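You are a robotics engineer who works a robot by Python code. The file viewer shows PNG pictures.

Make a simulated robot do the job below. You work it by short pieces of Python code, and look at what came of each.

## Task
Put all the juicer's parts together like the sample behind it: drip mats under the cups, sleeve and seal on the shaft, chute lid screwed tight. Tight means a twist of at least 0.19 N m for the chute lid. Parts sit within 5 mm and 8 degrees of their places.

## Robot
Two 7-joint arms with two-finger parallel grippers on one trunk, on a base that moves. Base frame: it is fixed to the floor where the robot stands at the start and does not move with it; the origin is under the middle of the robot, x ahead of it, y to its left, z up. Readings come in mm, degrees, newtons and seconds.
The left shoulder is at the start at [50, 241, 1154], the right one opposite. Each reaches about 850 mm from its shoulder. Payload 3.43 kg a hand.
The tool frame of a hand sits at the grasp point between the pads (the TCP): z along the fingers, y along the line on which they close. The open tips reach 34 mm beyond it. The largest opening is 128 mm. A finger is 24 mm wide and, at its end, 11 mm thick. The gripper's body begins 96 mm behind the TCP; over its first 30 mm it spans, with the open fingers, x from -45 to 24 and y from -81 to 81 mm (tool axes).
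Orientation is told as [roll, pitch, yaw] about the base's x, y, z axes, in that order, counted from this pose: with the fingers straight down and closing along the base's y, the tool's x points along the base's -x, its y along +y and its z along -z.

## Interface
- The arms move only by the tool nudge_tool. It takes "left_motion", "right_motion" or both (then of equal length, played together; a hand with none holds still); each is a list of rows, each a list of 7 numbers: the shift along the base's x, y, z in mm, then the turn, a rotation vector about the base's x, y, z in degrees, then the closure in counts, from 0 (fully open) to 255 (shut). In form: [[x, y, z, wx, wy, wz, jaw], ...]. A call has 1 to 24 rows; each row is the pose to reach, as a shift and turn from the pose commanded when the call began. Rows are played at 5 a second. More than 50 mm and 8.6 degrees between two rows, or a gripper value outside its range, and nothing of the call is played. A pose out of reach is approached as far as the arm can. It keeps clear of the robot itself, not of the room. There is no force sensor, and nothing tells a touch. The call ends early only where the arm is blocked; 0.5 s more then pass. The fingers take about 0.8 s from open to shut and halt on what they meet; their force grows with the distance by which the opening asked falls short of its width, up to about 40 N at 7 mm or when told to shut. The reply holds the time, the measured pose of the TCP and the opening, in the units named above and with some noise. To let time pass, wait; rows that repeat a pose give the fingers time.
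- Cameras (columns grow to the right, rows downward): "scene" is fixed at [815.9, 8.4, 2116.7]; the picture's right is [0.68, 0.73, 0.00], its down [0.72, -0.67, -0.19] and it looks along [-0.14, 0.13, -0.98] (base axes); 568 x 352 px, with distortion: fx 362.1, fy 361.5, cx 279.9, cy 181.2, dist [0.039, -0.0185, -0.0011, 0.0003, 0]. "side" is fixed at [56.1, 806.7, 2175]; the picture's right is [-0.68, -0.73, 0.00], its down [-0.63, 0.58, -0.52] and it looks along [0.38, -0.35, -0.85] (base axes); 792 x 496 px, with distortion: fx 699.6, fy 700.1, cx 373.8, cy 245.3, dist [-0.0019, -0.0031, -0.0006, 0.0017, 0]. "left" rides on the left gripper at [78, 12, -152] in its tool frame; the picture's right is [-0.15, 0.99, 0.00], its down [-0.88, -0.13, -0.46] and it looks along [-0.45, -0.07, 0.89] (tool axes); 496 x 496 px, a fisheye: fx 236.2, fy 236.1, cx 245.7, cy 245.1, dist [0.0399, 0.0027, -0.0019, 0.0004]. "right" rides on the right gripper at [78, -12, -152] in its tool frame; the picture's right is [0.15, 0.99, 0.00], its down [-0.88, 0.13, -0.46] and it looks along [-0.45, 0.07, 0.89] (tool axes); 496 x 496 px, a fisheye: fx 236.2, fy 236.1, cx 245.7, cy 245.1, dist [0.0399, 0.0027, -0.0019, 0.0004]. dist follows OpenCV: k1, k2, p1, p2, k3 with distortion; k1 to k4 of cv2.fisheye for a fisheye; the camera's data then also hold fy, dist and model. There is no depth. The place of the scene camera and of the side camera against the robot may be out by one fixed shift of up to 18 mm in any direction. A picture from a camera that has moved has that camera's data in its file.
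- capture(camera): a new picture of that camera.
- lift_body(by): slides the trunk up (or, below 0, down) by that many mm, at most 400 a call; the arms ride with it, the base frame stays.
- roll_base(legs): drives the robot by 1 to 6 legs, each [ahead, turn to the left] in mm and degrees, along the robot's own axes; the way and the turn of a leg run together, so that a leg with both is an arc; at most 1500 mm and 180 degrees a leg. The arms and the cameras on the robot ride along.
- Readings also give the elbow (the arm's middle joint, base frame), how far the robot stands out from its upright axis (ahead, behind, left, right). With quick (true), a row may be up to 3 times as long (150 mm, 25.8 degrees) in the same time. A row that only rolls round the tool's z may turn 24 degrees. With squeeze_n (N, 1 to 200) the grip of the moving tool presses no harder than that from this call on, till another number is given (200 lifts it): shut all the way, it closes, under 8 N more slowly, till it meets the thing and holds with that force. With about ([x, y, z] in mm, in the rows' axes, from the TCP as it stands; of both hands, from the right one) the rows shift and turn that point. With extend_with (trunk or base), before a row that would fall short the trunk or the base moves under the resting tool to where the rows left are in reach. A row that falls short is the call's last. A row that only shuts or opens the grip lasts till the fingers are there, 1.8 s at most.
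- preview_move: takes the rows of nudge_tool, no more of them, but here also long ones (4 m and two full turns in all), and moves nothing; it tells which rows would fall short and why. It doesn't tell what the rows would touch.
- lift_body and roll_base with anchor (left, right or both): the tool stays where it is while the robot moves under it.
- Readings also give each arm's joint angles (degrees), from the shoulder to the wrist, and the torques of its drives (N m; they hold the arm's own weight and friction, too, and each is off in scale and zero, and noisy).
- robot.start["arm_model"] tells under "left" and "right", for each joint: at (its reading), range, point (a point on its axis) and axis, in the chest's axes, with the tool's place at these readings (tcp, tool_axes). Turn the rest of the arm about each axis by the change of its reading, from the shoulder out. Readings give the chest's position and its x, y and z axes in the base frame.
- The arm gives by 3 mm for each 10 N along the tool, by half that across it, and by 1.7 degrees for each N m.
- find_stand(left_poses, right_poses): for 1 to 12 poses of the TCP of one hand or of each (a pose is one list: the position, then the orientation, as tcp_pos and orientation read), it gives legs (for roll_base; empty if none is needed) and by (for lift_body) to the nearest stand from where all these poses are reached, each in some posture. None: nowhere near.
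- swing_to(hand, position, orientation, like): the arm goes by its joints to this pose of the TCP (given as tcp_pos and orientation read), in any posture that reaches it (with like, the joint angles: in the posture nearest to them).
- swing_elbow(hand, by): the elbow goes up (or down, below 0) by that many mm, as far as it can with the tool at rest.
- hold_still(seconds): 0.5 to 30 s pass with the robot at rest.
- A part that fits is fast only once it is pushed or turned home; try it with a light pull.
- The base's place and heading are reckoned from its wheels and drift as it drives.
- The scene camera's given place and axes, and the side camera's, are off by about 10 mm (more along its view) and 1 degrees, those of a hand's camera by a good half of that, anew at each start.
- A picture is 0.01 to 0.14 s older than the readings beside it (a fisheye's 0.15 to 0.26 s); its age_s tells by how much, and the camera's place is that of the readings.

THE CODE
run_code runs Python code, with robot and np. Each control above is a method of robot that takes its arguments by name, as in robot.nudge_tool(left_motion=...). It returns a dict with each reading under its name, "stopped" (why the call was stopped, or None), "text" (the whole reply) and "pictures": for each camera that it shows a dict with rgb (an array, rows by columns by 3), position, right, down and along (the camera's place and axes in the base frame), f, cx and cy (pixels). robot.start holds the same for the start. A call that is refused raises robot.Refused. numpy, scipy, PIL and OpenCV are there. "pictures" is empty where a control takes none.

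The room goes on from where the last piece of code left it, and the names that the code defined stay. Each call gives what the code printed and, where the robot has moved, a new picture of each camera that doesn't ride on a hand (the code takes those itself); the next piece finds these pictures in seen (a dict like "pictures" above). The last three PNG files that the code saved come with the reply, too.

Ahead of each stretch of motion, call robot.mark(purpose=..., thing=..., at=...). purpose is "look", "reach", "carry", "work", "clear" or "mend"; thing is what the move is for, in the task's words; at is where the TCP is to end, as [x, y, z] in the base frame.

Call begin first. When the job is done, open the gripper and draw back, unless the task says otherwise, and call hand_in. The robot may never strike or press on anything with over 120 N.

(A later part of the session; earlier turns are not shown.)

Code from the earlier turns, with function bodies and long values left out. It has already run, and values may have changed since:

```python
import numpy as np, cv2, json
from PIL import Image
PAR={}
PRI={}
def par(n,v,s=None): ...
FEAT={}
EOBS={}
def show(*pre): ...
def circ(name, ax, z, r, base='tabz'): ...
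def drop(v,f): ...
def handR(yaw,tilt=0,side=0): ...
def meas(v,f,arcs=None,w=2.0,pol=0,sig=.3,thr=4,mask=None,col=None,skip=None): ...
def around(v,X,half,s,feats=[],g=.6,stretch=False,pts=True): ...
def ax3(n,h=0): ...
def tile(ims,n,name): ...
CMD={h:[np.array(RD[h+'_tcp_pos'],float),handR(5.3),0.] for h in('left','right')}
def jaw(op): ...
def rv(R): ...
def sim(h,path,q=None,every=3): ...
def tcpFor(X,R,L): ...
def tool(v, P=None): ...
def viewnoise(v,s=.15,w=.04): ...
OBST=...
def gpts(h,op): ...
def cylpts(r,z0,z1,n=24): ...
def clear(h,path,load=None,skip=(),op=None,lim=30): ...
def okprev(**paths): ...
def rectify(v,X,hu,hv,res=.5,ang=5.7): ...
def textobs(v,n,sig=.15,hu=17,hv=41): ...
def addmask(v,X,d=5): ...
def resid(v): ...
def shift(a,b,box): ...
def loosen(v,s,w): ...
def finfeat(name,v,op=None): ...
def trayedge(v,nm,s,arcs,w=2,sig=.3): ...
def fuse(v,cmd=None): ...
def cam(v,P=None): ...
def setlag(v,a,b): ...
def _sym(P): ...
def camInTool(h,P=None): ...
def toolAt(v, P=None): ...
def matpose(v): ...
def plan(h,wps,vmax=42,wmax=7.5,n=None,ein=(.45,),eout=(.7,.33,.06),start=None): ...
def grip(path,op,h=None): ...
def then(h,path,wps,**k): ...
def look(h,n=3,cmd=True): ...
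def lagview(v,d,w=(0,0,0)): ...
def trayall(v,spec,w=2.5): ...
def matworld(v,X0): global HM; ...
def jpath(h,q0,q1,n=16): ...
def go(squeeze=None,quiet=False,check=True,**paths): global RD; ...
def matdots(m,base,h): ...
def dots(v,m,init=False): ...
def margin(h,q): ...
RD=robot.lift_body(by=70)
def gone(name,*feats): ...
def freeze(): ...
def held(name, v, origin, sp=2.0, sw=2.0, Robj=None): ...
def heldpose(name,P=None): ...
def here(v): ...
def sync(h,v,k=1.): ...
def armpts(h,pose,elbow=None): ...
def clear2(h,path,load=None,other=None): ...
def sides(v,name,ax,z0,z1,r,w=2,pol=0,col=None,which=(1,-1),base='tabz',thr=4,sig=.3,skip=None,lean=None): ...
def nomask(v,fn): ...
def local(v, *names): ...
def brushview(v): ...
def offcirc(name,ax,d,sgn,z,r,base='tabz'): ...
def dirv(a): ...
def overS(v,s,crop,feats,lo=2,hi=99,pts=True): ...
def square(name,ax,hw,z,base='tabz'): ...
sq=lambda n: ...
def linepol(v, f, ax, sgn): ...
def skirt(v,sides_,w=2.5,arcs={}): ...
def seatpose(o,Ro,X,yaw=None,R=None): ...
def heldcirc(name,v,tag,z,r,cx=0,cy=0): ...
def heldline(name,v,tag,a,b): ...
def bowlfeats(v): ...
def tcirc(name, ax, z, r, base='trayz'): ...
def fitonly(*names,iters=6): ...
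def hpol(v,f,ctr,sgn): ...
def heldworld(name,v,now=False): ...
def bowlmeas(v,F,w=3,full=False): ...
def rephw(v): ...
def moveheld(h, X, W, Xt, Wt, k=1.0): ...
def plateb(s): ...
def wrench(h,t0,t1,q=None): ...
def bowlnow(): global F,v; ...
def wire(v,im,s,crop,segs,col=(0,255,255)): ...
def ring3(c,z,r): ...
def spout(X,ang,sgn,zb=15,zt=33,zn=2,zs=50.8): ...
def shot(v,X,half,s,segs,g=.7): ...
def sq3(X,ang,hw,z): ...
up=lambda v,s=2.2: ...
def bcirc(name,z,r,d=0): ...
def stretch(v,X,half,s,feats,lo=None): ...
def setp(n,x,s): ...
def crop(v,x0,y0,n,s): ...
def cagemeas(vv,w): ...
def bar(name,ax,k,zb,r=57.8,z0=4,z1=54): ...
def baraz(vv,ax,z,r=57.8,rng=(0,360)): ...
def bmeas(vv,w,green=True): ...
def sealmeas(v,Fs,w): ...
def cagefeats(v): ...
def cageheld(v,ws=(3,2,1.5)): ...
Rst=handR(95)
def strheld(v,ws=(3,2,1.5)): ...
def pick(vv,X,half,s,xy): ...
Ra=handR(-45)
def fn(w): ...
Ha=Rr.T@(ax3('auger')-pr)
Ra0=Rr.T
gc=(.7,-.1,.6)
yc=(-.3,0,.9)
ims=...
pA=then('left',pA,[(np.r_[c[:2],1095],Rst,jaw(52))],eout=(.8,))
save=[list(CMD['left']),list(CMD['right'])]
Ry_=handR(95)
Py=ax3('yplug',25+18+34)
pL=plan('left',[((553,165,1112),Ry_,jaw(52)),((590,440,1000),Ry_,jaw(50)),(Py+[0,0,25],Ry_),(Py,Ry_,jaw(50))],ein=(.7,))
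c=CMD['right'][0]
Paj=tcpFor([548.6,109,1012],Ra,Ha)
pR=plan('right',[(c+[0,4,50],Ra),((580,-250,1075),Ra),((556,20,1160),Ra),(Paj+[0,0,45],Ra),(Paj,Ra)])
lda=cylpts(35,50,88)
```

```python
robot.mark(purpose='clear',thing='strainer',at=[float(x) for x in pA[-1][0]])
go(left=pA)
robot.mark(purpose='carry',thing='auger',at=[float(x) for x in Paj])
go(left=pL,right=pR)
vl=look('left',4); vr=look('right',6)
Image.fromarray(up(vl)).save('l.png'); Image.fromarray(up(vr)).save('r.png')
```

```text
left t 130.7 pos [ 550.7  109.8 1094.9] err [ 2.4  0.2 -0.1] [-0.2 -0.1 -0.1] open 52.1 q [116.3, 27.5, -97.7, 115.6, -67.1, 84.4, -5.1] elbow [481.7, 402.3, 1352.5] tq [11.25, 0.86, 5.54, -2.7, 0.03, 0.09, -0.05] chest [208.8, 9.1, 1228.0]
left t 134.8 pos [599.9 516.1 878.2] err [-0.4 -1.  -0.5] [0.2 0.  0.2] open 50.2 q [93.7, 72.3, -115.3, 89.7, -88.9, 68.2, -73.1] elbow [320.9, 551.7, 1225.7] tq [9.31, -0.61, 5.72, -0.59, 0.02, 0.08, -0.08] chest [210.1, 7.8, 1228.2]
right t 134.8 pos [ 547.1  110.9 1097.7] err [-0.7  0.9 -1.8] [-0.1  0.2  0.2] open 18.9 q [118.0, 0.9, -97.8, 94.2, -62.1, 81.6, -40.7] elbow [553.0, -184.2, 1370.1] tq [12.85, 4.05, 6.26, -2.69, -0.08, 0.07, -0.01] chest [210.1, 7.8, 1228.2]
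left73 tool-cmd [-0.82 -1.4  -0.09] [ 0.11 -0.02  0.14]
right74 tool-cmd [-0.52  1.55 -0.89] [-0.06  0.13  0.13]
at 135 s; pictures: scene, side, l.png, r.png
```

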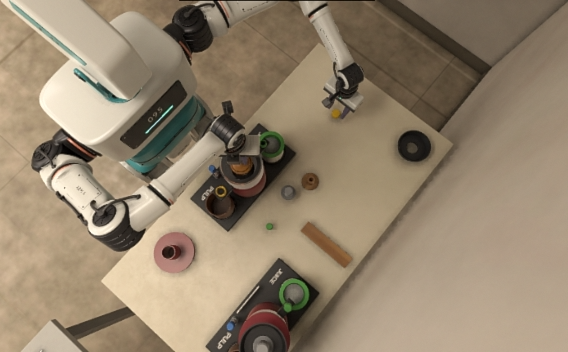

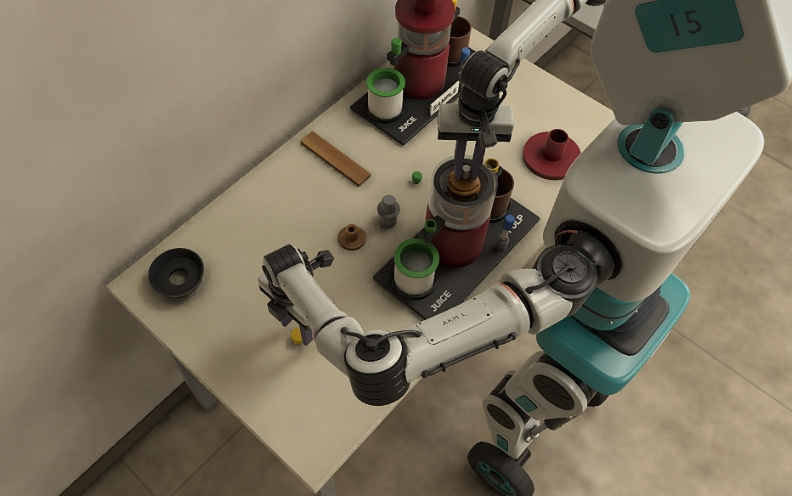

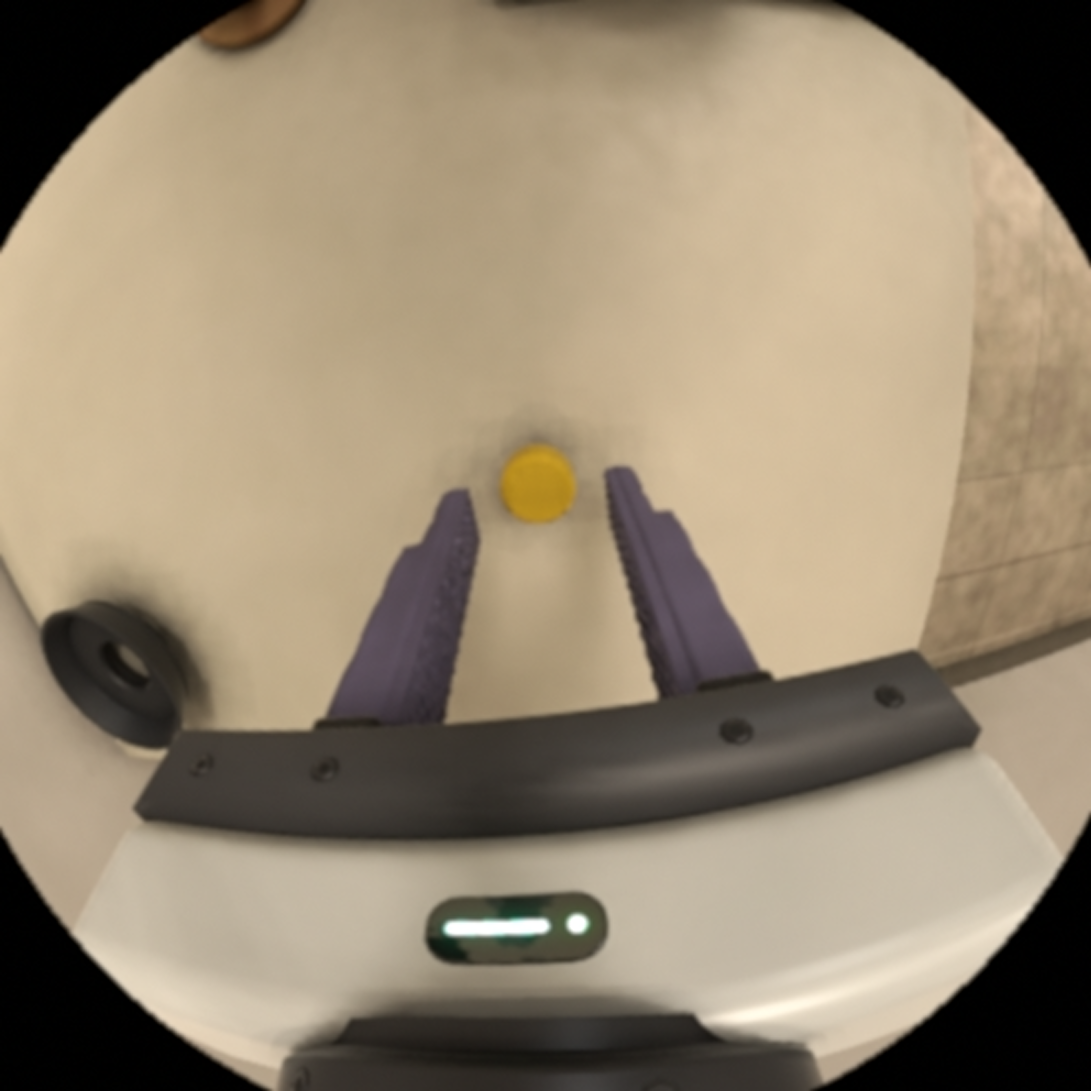

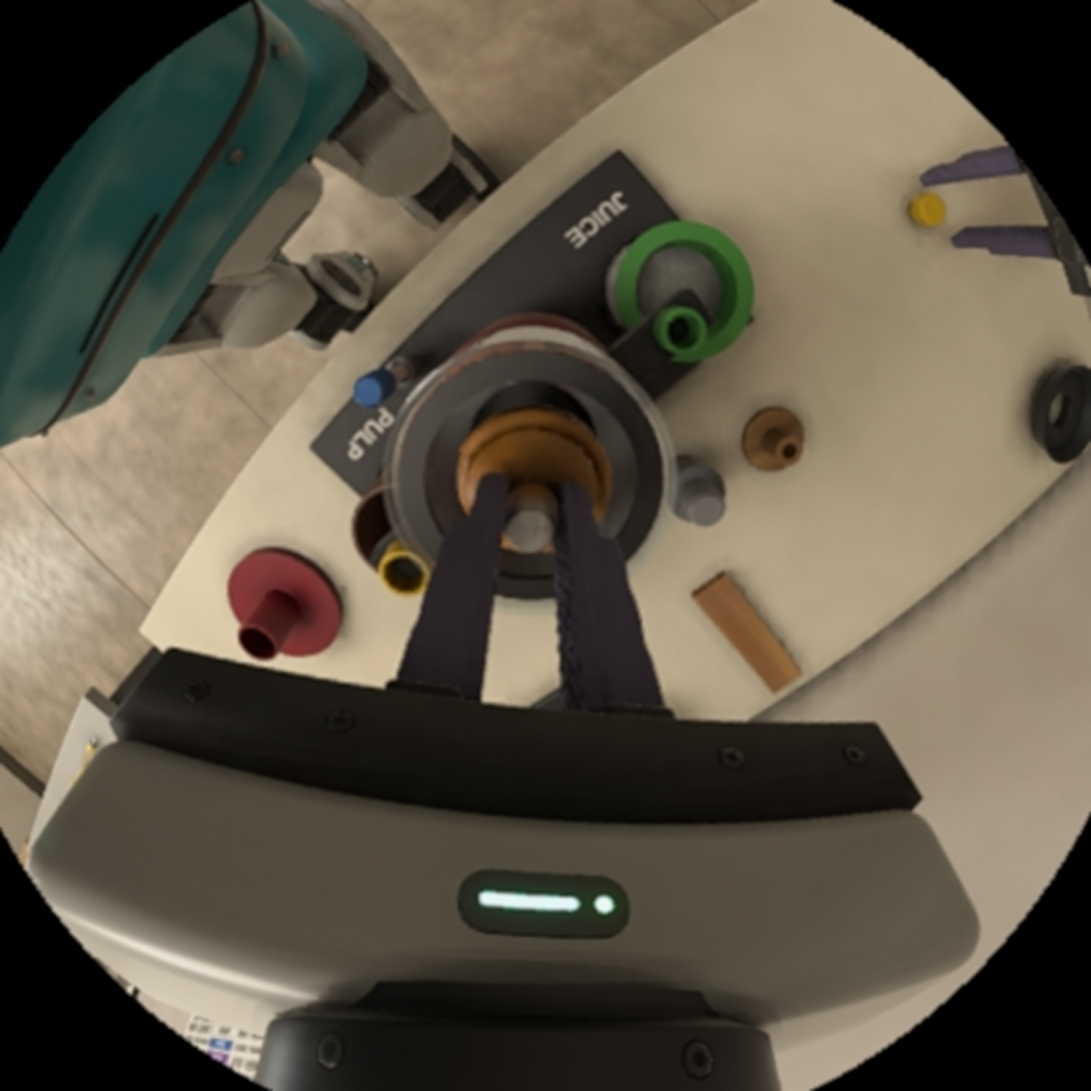

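```python
v=vr; textobs(v,'tJ'); trayall(v,{'n':[(.03,.15),(.4,.97)],'r':[(.8,.95)],'l':[(.05,.3)]})
meas(v,'B.gi',None,2,col=(0.2,.8,.1)); meas(v,'B.yi',[(-80,80)],2,col=(.6,.5,-.3)); meas(v,'B.yo',[(120,240)],2,col=(-.5,-.3,.6),thr=3); local(v); resid(v)
held('Ha',v,Ha,1,.7,Ra0)
def augheld(v):
    F={k:heldcirc('Ha',v,k,*a) for k,a in dict(c=('auger_c_h','auger_c_r'),t=('auger_t_h','auger_t_r'),s=('auger_s_h','auger_t_r'),b=(0,10.5)).items()}
    for k in list(EOBS):
        if k[1].startswith('Ha.'): drop(*k)
    for w in(2,1.5): meas(v,F['c'],[(-65,65)],w,pol=-1,thr=2); fitonly('Ha')
    show('Ha'); X,W=heldworld('Ha',v,True); print('auger',X.round(2),rv(W).round(2)); return X,W,F
X,W,F=augheld(v)
par('TS_x',547.8,2); par('TS_y',110.5,2); par('TS_o_h',972.5+65-PAR['tabz'],3); circ('TS_o','TS','TS_o_h','str_o_r'); circ('TS_i','TS','TS_o_h','str_i_r')
a=around(v,X+[0,0,30],90,4.5,list(F.values())+['SL_t','B.yi','B.gi','B.t','TS_o','TS_i'],g=.55)
v=vl
for w in(2.5,1.5): meas(v,'yplug_t',[(90,270)],w,col=yc); meas(v,'yplug_m',[(-85,85)],w,col=yc); lagview(v,[0,0,1.5]); local(v)
print(here(v)[0],here(v)[0]-CMD['left'][0],ax3('yplug'))
b=stretch(v,ax3('yplug',20),30,10,['yplug_t','yplug_m']); tile([a,b],2,'b.png')
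```

```text
tJ [-0.18 -0.06]; tray.n@right74 86 -0.15 0.13; tray.r@right74 10 -0.58 0.04; tray.l@right74 20 -0.3 0.04; B.gi 28 0.13 0.7; B.yi 10 0.02 0.13; B.yo 4 -0.15 0.11; 
Ha_hx=-1.3(0.5) Ha_wx=0.1(0.6) Ha_hy=0.1(0.5) Ha_wy=0.1(0.6) Ha_hz=87.2(0.9) Ha_wz=-0.0(0.7)
auger [ 547.89  111.81 1012.84] [ 0.09  0.33 -0.03]
[598.98572721 515.5475196  878.86061248] [-1.32354325 -1.55244458  0.17156812] [600.30927047 517.09996418 801.68904436]
at 135 s; pictures: b.png
```

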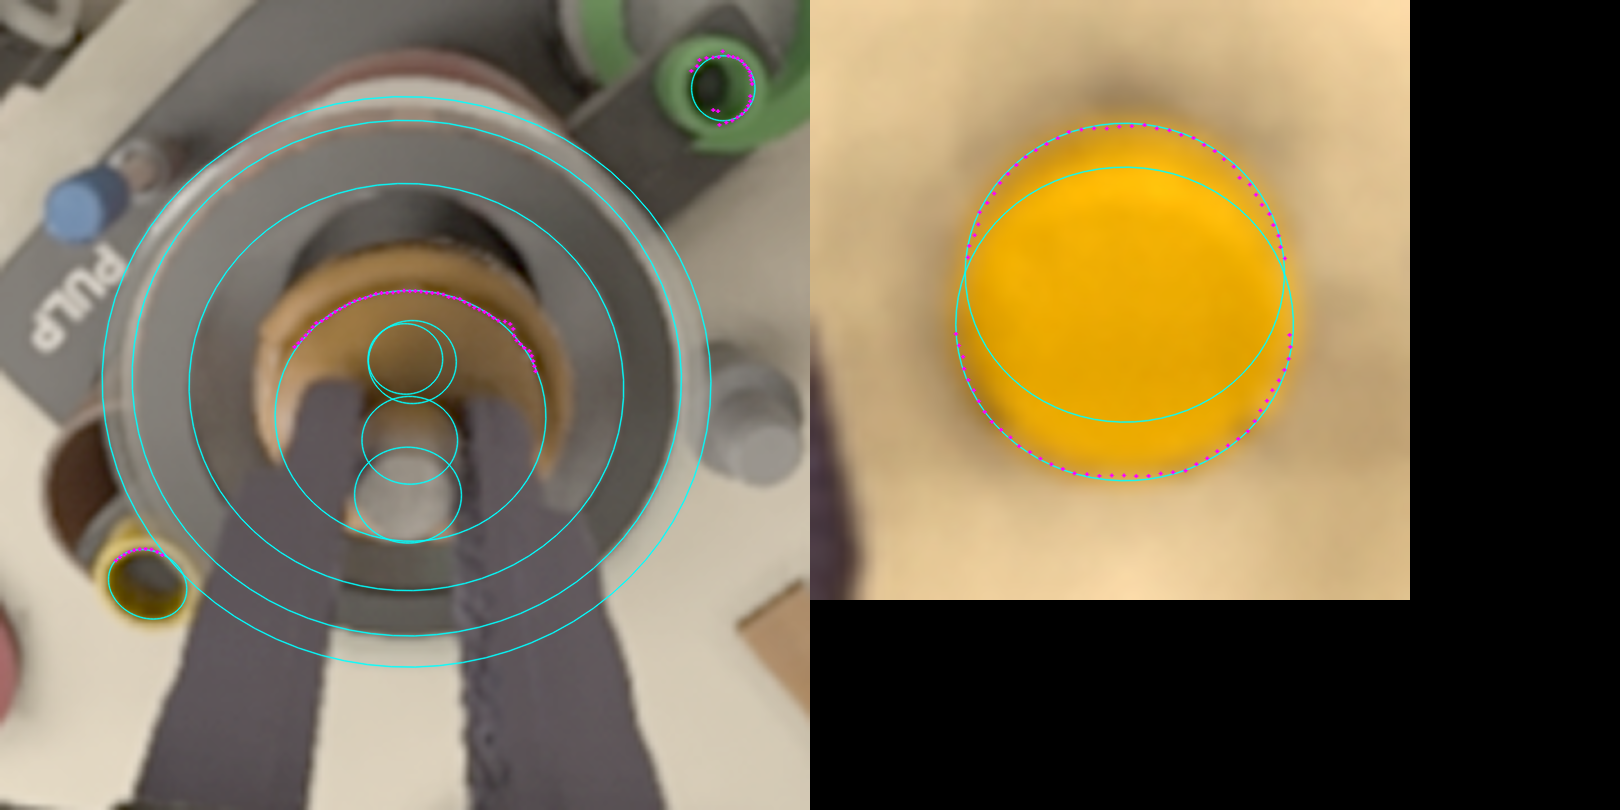

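```python
c=CMD['right'][0]+np.array([.35,-2.6,0]); j=CMD['right'][2]
pR=[(c+[0,0,-2.5],Ra,j),(c+[0,0,-4.5],Ra,j),(c+[0,0,-5.2],Ra,j),(c+[0,0,-5.3],Ra,j)]
off=here(vl)[0]-CMD['left'][0]
Pg=ax3('yplug',13.5+34)-off*np.array([.8,.8,0])
pL=plan('left',[(Pg,Ry_,jaw(44))],eout=(.6,.25,.05))
robot.mark(purpose='carry',thing='auger',at=[float(x) for x in pR[-1][0]])
go(left=pL,right=pR)
vr=look('right',6); v=vr
def pinR(v):
    textobs(v,'tJ'); trayall(v,{'n':[(.03,.15),(.4,.97)],'r':[(.8,.95)],'l':[(.05,.3)]})
    meas(v,'B.gi',None,2,col=(0.2,.8,.1)); meas(v,'B.yi',[(-80,80)],2,col=(.6,.5,-.3)); meas(v,'B.yo',[(120,240)],2,col=(-.5,-.3,.6),thr=3); local(v)
pinR(v); X,W,F=augheld(v)
```

```text
left t 135.9 pos [602.  517.8 848.5] err [ 0.6 -0.5 -0.7] [0.2 0.1 0.3] open 44.1 q [89.4, 70.1, -115.9, 86.6, -88.7, 63.7, -73.7] elbow [332.4, 550.2, 1217.0] tq [9.83, -0.18, 5.51, -0.61, -0.05, -0.04, 0.0] chest [210.0, 7.9, 1228.2]
right t 135.9 pos [ 547.7  108.5 1093.9] err [-0.4  1.1 -0.3] [-0.1  0.1  0.2] open 18.9 q [117.5, 1.5, -98.4, 95.3, -62.8, 80.9, -40.4] elbow [558.4, -187.3, 1368.3] tq [12.56, 3.39, 6.16, -2.53, -0.05, 0.05, 0.02] chest [210.0, 7.9, 1228.2]
right75 tool-cmd [-0.63  0.73 -0.86] [-0.1   0.11  0.13]
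Ha_hx=-1.3(0.5) Ha_wx=0.1(0.6) Ha_hy=-0.0(0.5) Ha_wy=0.2(0.6) Ha_hz=87.1(0.9) Ha_wz=-0.0(0.7)
auger [ 549.73  107.34 1006.27] [-0.04  0.15  0.01]
at 136 s; pictures: scene, side
```

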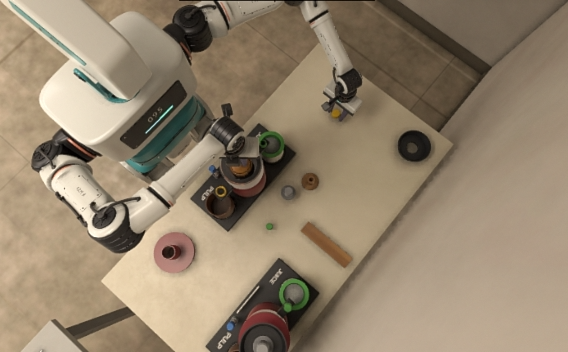

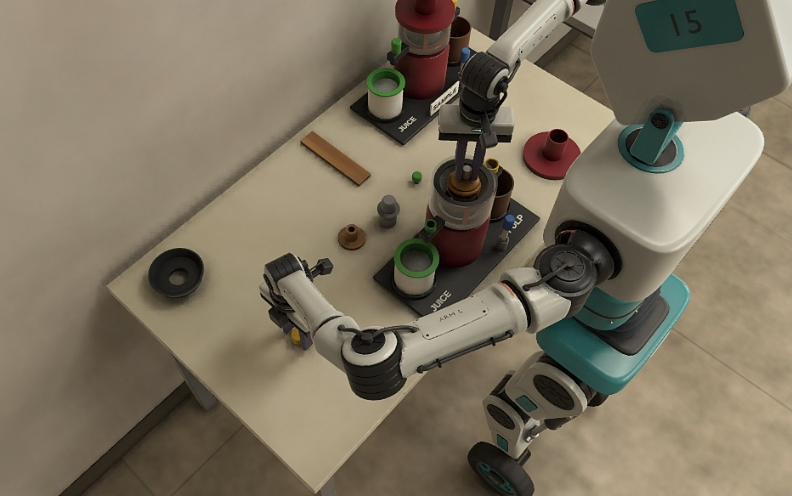

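```python
resid(vr); show(vr); print(tool(vr)[0],here(vr)[0])
lagview('right74',[0,0,2]); local('right74'); resid('right74'); show('right74'); print(heldworld('Ha','right74',True)[0])
# strainer flange as seen in this picture, against where the left camera had it
v=vr
for w in(2.5,1.5): meas(v,'TS_o',[(-110,-20),(20,110),(170,190)],w,pol=1,thr=2); meas(v,'TS_i',[(-110,110)],w,pol=-1,thr=1); fitonly('TS')
show('TS_')
a=around(v,X+[0,0,30],100,4.5,list(F.values())+['SL_t','B.yi','B.gi','B.t','TS_o','TS_i']+[f for (a,f) in EOBS if a==v and f.startswith('tray')],g=.55); Image.fromarray(a).save('b.png')
```

```text
tJ [-0.12 -0.03]; tray.n@right75 86 -0.02 0.1; tray.r@right75 10 -0.2 0.06; tray.l@right75 20 -0.03 0.06; B.gi 29 -0.2 0.38; B.yi 11 0.06 0.17; B.yo 4 -0.39 0.11; Ha.c@right75 57 -0.05 0.32; 
right75_dx=1.1 right75_wx=-0.0 right75_dy=0.3 right75_wy=-0.1 right75_dz=-0.1 right75_wz=0.1
[ 547.49626089  108.14564212 1093.33222378] [ 548.85915413  108.43893593 1093.3394851 ]
tJ [-0.22  0.02]; tray.n@right74 86 -0.08 0.13; tray.r@right74 10 -0.45 0.04; tray.l@right74 20 -0.18 0.04; B.gi 28 0.09 0.69; B.yi 10 0.16 0.12; B.yo 4 -0.38 0.12; 
right74_dx=0.1(0.2) right74_wx=0.1(0.0) right74_dy=1.0(0.2) right74_wy=0.1(0.0) right74_dz=0.5(0.3) right74_wz=0.0(0.0) right74_lag=0.9(0.2)
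[ 547.71189771  111.83597949 1011.84433521]
TS_x=548.5(0.1) TS_y=110.6(0.1) TS_o_h=234.9(0.4)
at 136 s; pictures: b.png
```

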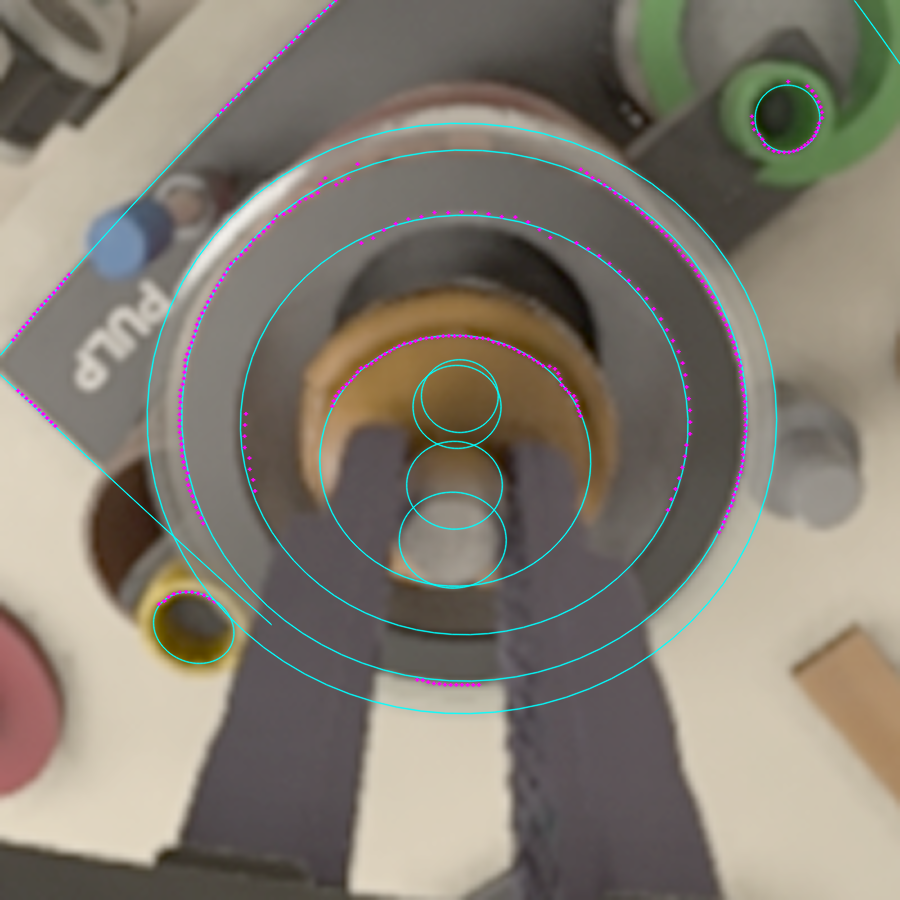

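```python
c=CMD['right'][0]+np.array([-.5,1.2,0]); j=CMD['right'][2]
pR=[(c+[0,0,z],Ra,j) for z in(-1,-3.5,-7,-10,-10.5)]
pL=[(CMD['left'][0]+[-.7,0,.3],Ry_,jaw(23))]*len(pR)
T0=list(RD['right_joint torques'])
robot.mark(purpose='carry',thing='auger',at=[float(x) for x in pR[-1][0]])
go(left=pL,right=pR)
print(wrench('right',T0,RD['right_joint torques']))
vr=look('right',6,cmd=False); v=vr; pinR(v); X,W,F=augheld(v)
vl=look('left',6); Image.fromarray(stretch(vl,ax3('yplug',20),36,10,['yplug_t','yplug_m'])).save('b.png')
```

```text
left t 137.1 pos [600.4 518.5 850.8] err [-0.3  0.2  1.3] [0.2 0.1 0.3] open 30.1 q [89.5, 70.3, -115.9, 86.7, -88.7, 63.9, -73.8] elbow [332.3, 551.0, 1216.8] tq [10.32, 0.11, 5.64, -0.58, 0.04, 0.11, -0.04] chest [210.0, 7.9, 1228.2]
right t 137.1 pos [ 547.9  108.5 1082.8] err [ 0.3 -0.1 -0.9] [-0.1  0.2  0.2] open 19.0 q [116.6, 1.3, -99.1, 96.0, -63.8, 79.8, -39.8] elbow [559.7, -188.6, 1363.2] tq [12.68, 3.13, 5.78, -2.38, 0.08, 0.2, 0.03] chest [210.0, 7.9, 1228.2]
[ 0.29  0.34  0.18  0.1  -0.02  0.01]
right76 tool-cmd [ 0.11 -0.29 -0.16] [-0.1   0.21  0.21]
Ha_hx=-1.3(0.5) Ha_wx=0.1(0.6) Ha_hy=-0.0(0.5) Ha_wy=0.2(0.6) Ha_hz=87.0(0.9) Ha_wz=-0.0(0.7)
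auger [548.88 108.12 997.13] [0.05 0.33 0.01]
left77 tool-cmd [-0.47 -0.29  0.52] [0.12 0.09 0.17]
at 137 s; pictures: scene, side, b.png
```

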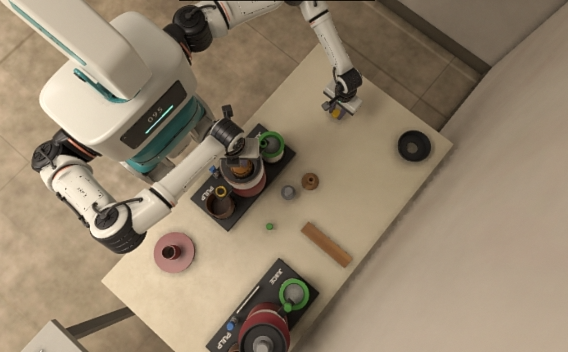

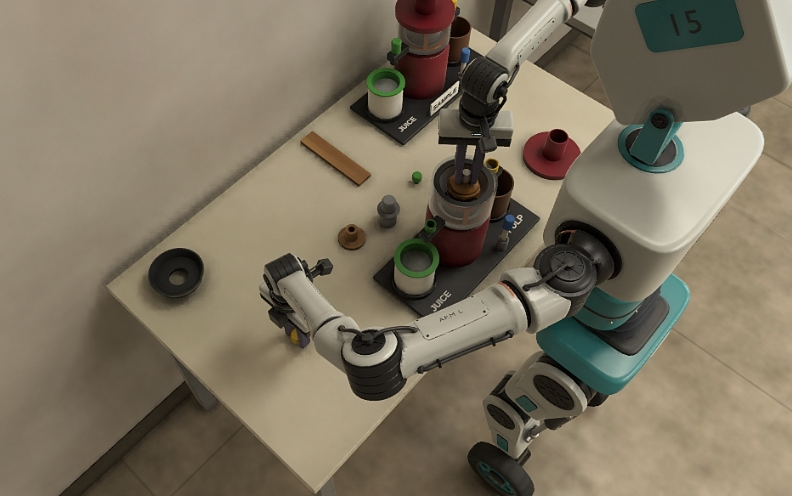

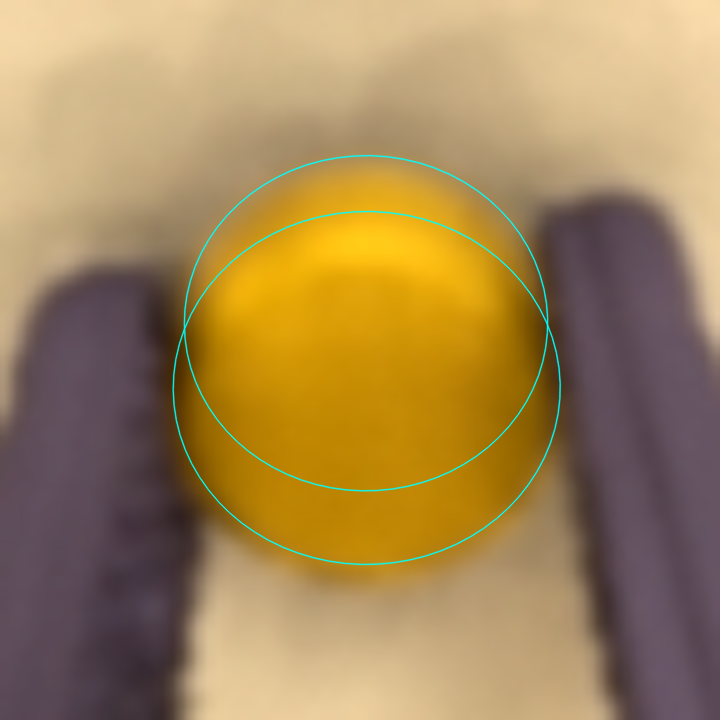

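```python
c=CMD['right'][0]+np.array([-.2,.4,0])
pR=plan('right',[(np.r_[c[:2],1061],Ra)],vmax=9,ein=(.8,),eout=(.7,.4,.1))
robot.mark(purpose='work',thing='auger',at=[float(x) for x in pR[-1][0]])
go(right=pR)
print(len(pR),wrench('right',T0,RD['right_joint torques']))
vr=look('right',6,cmd=False); v=vr; pinR(v); X,W,F=augheld(v)
Image.fromarray(around(v,X+[0,0,50],100,4.5,list(F.values())+['TS_o','TS_i'],g=.55)).save('b.png')
# yellow plug in the left hand, and the lid on the table
def plugheld(name,pn,v,col,ws=(2.5,1.5)):
    F={k:heldcirc(name,v,k,*a) for k,a in dict(t=(pn+'_t_h',pn+'_t_r'),m=(pn+'_m_h',pn+'_t_r'),b=(0,pn+'_b_r')).items()}
    for k in list(EOBS):
        if k[1].startswith(name+'.'): drop(*k)
    def fn():
        for w in ws: meas(v,F['t'],[(135,225)],w,col=col,thr=3); meas(v,F['m'],[(-55,55)],w,col=col,thr=3); fitonly(name)
    nomask(v,fn); show(name); X,W=heldworld(name,v,True); print(pn,X.round(2),rv(W).round(2)); return X,W,F
pl,Rl_=toolAt(vl); held('Hy',vl,Rl_.T@(ax3('yplug')-pl),1.5,.5,Rl_.T); PRI['Hy_hz']=(PAR['Hy_hz'],.6); setp('Hy_hy',-.2,.3)
X,W,F=plugheld('Hy','yplug',vl,yc); Hy=heldpose('Hy')[0]
Image.fromarray(stretch(vl,ax3('yplug',20),30,10,list(F.values()))).save('a.png')
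```

```text
right t 138.2 pos [ 548.   109.6 1067.9] err [0.6 0.6 6.9] [-0.1  0.1  0.2] open 19.0 q [116.1, 0.7, -101.1, 96.4, -64.5, 77.6, -39.6] elbow [558.9, -182.5, 1356.5] tq [7.75, 1.32, 0.98, -0.66, -0.59, -0.41, -0.02] chest [207.5, 9.3, 1227.4]
5 [-1.46 -0.94 18.53 -0.23  0.16 -0.04]
right78 tool-cmd [0.49 0.76 6.69] [-0.08  0.08  0.18]
Ha_hx=-1.5(0.5) Ha_wx=0.1(0.6) Ha_hy=0.1(0.5) Ha_wy=0.3(0.6) Ha_hz=86.9(0.9) Ha_wz=-0.0(0.7)
auger [548.89 108.99 980.45] [ 0.05  0.29 -0.  ]
Hy_hx=-0.5(0.2) Hy_wx=-0.1(0.5) Hy_hy=-0.4(0.2) Hy_wy=-0.0(0.5) Hy_hz=48.4(0.4) Hy_wz=0.0(0.5)
yplug [600.46 518.67 801.56] [-0.01  0.14 -0.  ]
at 138 s; pictures: scene, side, b.png, a.png
```

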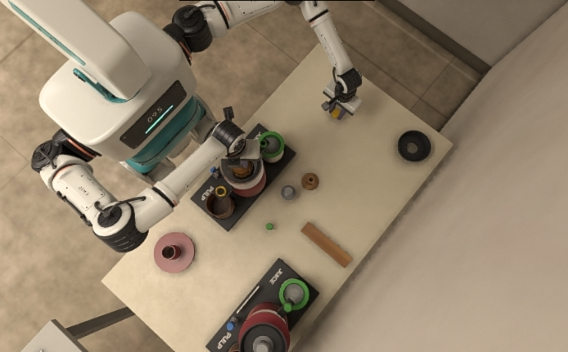

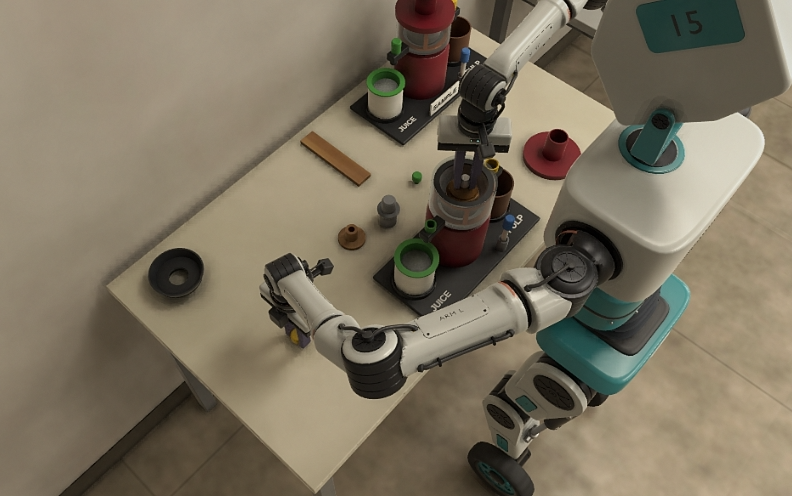

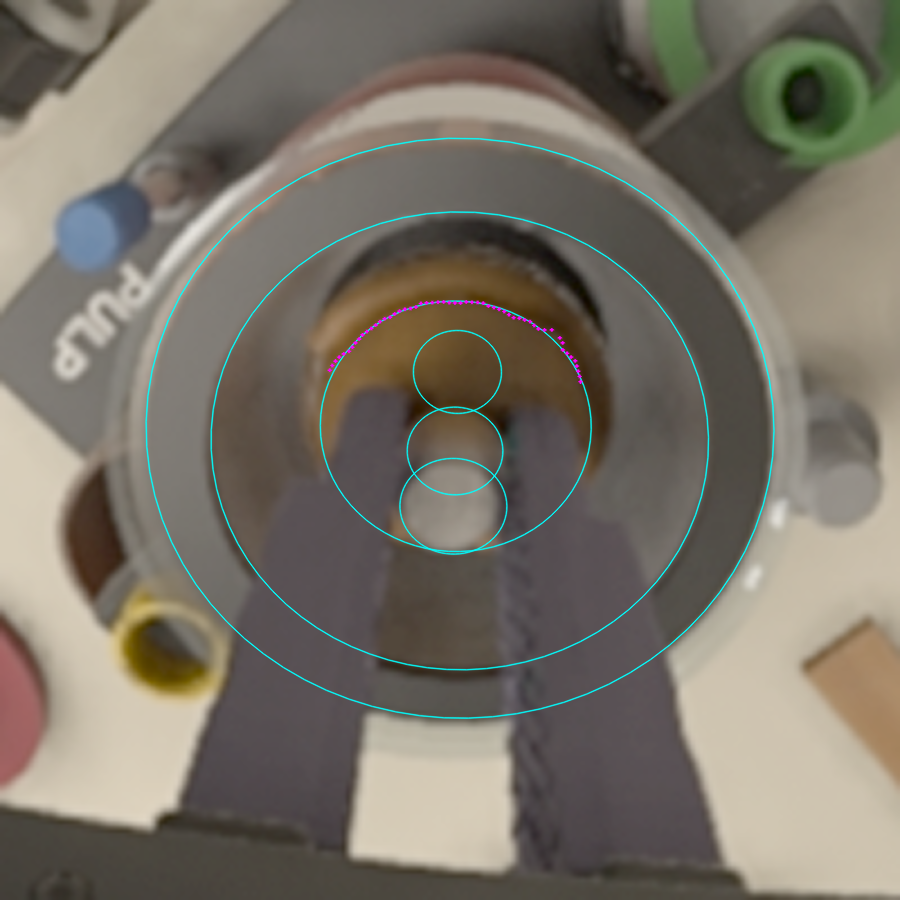

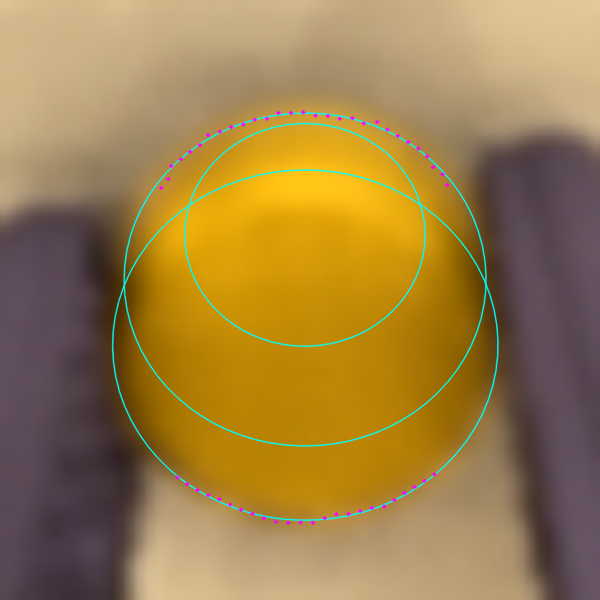

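```python
for k in list(EOBS):
    if k[1].startswith(('lid','chute')): drop(*k)
setp('lid_t_h',12,4); setp('lid_t_r',70.3,2); setp('lid_x',562,4); setp('lid_y',-255.5,4); par('lid_c_h',80,8); par('lid_c_r',25,2); par('lid_ci_r',22,2)
circ('lid_t','lid','lid_t_h','lid_t_r'); circ('lid_b','lid','zero','lid_t_r'); circ('lid_c','lid','lid_c_h','lid_c_r'); circ('lid_ci','lid','lid_c_h','lid_ci_r'); circ('lid_cb','lid','lid_t_h','lid_c_r')
LF=['lid_t','lid_b','lid_c','lid_ci','lid_cb']; rc=(.2,.7,.6)
VS=['right70','right72','right59','right64','right50','right75']
tile([around(vv,ax3('lid',35),75,3.1,LF,g=.6) for vv in VS],3,'b.png')
```

```text
at 138 s; pictures: b.png
```

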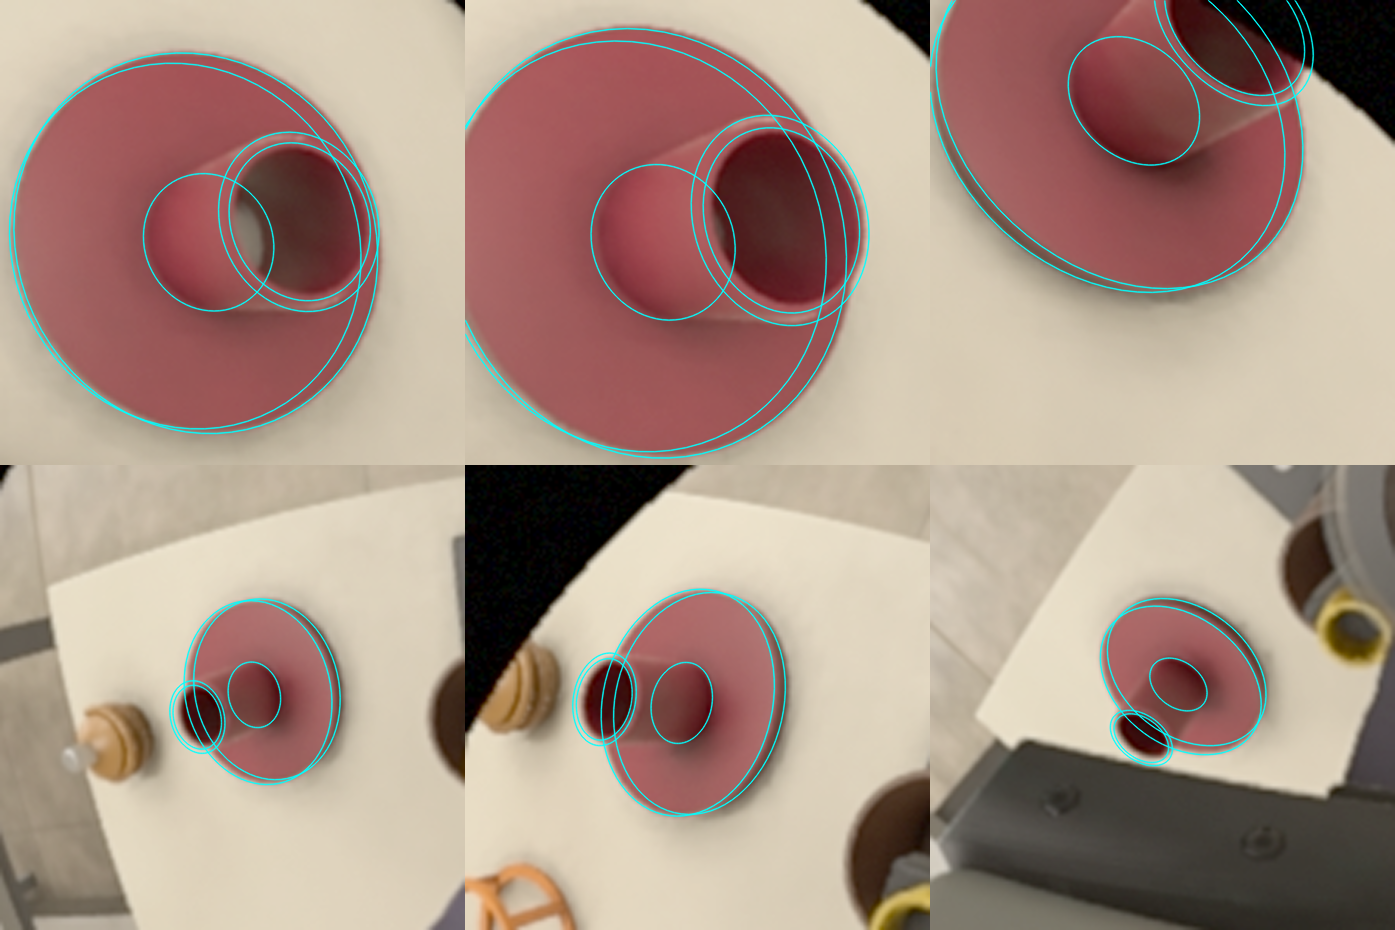

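```python
def lidmeas(vv,w,sides_=True):
    meas(vv,'lid_t',[(-100+200,-100+240),(-240+100+360,260)] if False else [(95,140),(220,265)],w,col=rc); meas(vv,'lid_b',[(-80,80)],w,col=rc)
    meas(vv,'lid_ci',[(-80,80)],w,col=(1,.3,.3),thr=3); meas(vv,'lid_cb',[(-70,70)],w,col=(.6,.6,.6),thr=1.5)
for w in(2.5,1.5):
    for vv in VS[:5]: lidmeas(vv,w)
    meas('right72','lid_c',[(150,210)],w,col=rc); meas('right50','lid_c',[(130,230)],w,col=rc); meas('right64','lid_c',[(140,220)],w,col=rc)
    fitonly('lid')
show('lid'); OBST['chute']=('lid',12,80,25); gone('yplug'); OBST['stud']=('J',200,252,10); OBST['ysock']=('ysock',165,205,22); OBST['gsock']=('gsock',165,205,22)
c=CMD['right'][0].copy()
pA=[(np.r_[c[:2],1067.3],Ra,CMD['right'][2])]; pA=grip(pA,36); pA=then('right',pA,[(np.r_[c[:2],1102],Ra,jaw(40))],eout=(.8,))
save=[list(CMD['left']),list(CMD['right'])]; CMD['right']=list(pA[-1])
Rd=handR(15); Pd=ax3('lid',79+15+34)
pR=plan('right',[((550,50,1116),handR(-36),jaw(48)),((559,-190,1030),handR(2),jaw(68)),(Pd+[0,0,25],Rd,jaw(72)),(Pd,Rd,jaw(72))],ein=(.7,))
YS=FEAT['B.yo'](PAR,np.linspace(0,2*np.pi,8,endpoint=False)).mean(0); GS=FEAT['B.go'](PAR,np.linspace(0,2*np.pi,8,endpoint=False)).mean(0); print(YS,GS)
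c=CMD['left'][0]; Pys=tcpFor(np.r_[YS[:2],1013],Ry_,Hy)
pL=plan('left',[(c+[0,-8,55],Ry_),((590,350,1060),Ry_),((572,150,1128),Ry_),(Pys+[0,4,48],Ry_),(Pys,Ry_)])
ldy=cylpts(16,24,48.5)
print(len(pA),len(pL),len(pR)); clear('right',pR); clear('left',pL,ldy,op=30); clear2('left',pL,ldy,other=pR); sim('right',pR,every=4); sim('left',pL,every=4)
CMD['left'],CMD['right']=save
```

```text
lid_x=562.2(0.0) lid_y=-253.8(0.1) lid_t_h=10.8(0.2) lid_t_r=70.8(0.1) lid_c_h=77.0(0.1) lid_c_r=24.6(0.1) lid_ci_r=20.3(0.1)
[558.68331582   9.36896748 999.84181465] [538.80807964 210.22532722 999.84181465]
4 19 13
clear 13 rows {'finger/stud': (17.7, 0.0), 'finger/chute': (17.8, 12.7), 'finger/bowl': (24.3, 0.0)}
clear 19 rows {'load/table': (5.5, 0.0), 'load/ysock': (6.3, 18.7), 'load/bowl': (15.7, 16.0), 'finger/table': (20.0, 0.0), 'finger/ysock': (20.8, 18.7), 'finger/bowl': (22.5, 16.7), 'load/stud': (23.3, 13.7)}
hands apart (110, 17)
0 [ 549.   82. 1111.] [121   6 -99  99 -60  81 -46] 0.0 elbow [ 548. -217. 1383.]
4 [ 555.  -80. 1088.] [ 119   37 -101  123  -67   84  -76] 0.0 elbow [ 522. -377. 1349.]
8 [ 561. -222. 1006.] [ 106   68 -105  133  -85   86 -120] 0.0 elbow [ 433. -494. 1259.]
12 [ 562. -254.  930.] [  88   74 -101  131  -99   80 -132] 0.0 elbow [ 410. -508. 1219.]
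0 [601. 517. 868.] [  90   71 -112   88  -89   67  -74] 0.0 elbow [ 325.  551. 1219.]
4 [ 596.  433. 1005.] [ 101   72 -100  105  -87   89  -58] 0.0 elbow [ 320.  552. 1245.]
8 [ 585.  291. 1090.] [ 118   56 -104  114  -73   92  -33] 0.0 elbow [ 384.  514. 1311.]
12 [ 570.  131. 1128.] [ 123   29 -102  110  -61   86  -14] 0.0 elbow [ 458.  410. 1377.]
16 [ 558.    9. 1078.] [ 117    8 -101  102  -65   79   -1] 0.0 elbow [ 510.  302. 1365.]
18 [ 558.    9. 1061.] [ 114    8 -101  103  -68   78    0] 0.0 elbow [ 516.  302. 1351.]
at 138 s; pictures: none, as the robot has not moved
```

```python
robot.mark(purpose='clear',thing='auger',at=[float(x) for x in pA[-1][0]])
go(right=pA)
pL=plan('left',[(c+[0,-8,55],Ry_),((590,350,1060),Ry_),((572,150,1128),Ry_),(Pys+[0,4,48],Ry_),(Pys,Ry_)],eout=(.7,.4,.15,.03))
robot.mark(purpose='carry',thing='yellow plug',at=[float(x) for x in Pys])
go(left=pL,right=pR)
vl=look('left',6); vr=look('right',4)
Image.fromarray(up(vl)).save('l.png'); Image.fromarray(up(vr)).save('r.png')
```

```text
right t 140.0 pos [ 548.   109.9 1102. ] err [0.6 0.9 0. ] [-0.1  0.1  0.2] open 40.1 q [118.6, 1.3, -97.8, 94.3, -61.6, 81.7, -41.0] elbow [554.4, -193.3, 1373.1] tq [11.86, 3.1, 5.32, -2.54, -0.05, 0.02, -0.02] chest [210.3, 8.3, 1227.0]
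left t 144.4 pos [ 557.4    9.8 1062.3] err [-0.9  0.9  0.9] [0.2 0.1 0.2] open 29.8 q [114.2, 7.8, -100.5, 103.3, -67.8, 78.5, 1.0] elbow [516.1, 302.5, 1352.6] tq [11.6, 2.53, 5.44, -2.58, -0.01, -0.01, -0.09] chest [209.0, 8.5, 1228.5]
right t 144.4 pos [ 562.2 -254.8  928.3] err [-0.  -1.  -1.4] [ 0.1 -0.2 -0.3] open 71.8 q [100.1, 72.9, -115.2, 131.1, -98.2, 76.4, -131.0] elbow [414.8, -507.2, 1238.7] tq [8.65, -1.01, 5.21, 1.04, -0.08, 0.1, 0.02] chest [209.0, 8.5, 1228.5]
left79 tool-cmd [-0.26  0.38  0.84] [0.11 0.06 0.12]
right80 tool-cmd [ 0.16 -1.07 -1.03] [ 0.   -0.11 -0.16]
at 144 s; pictures: scene, side, l.png, r.png
```

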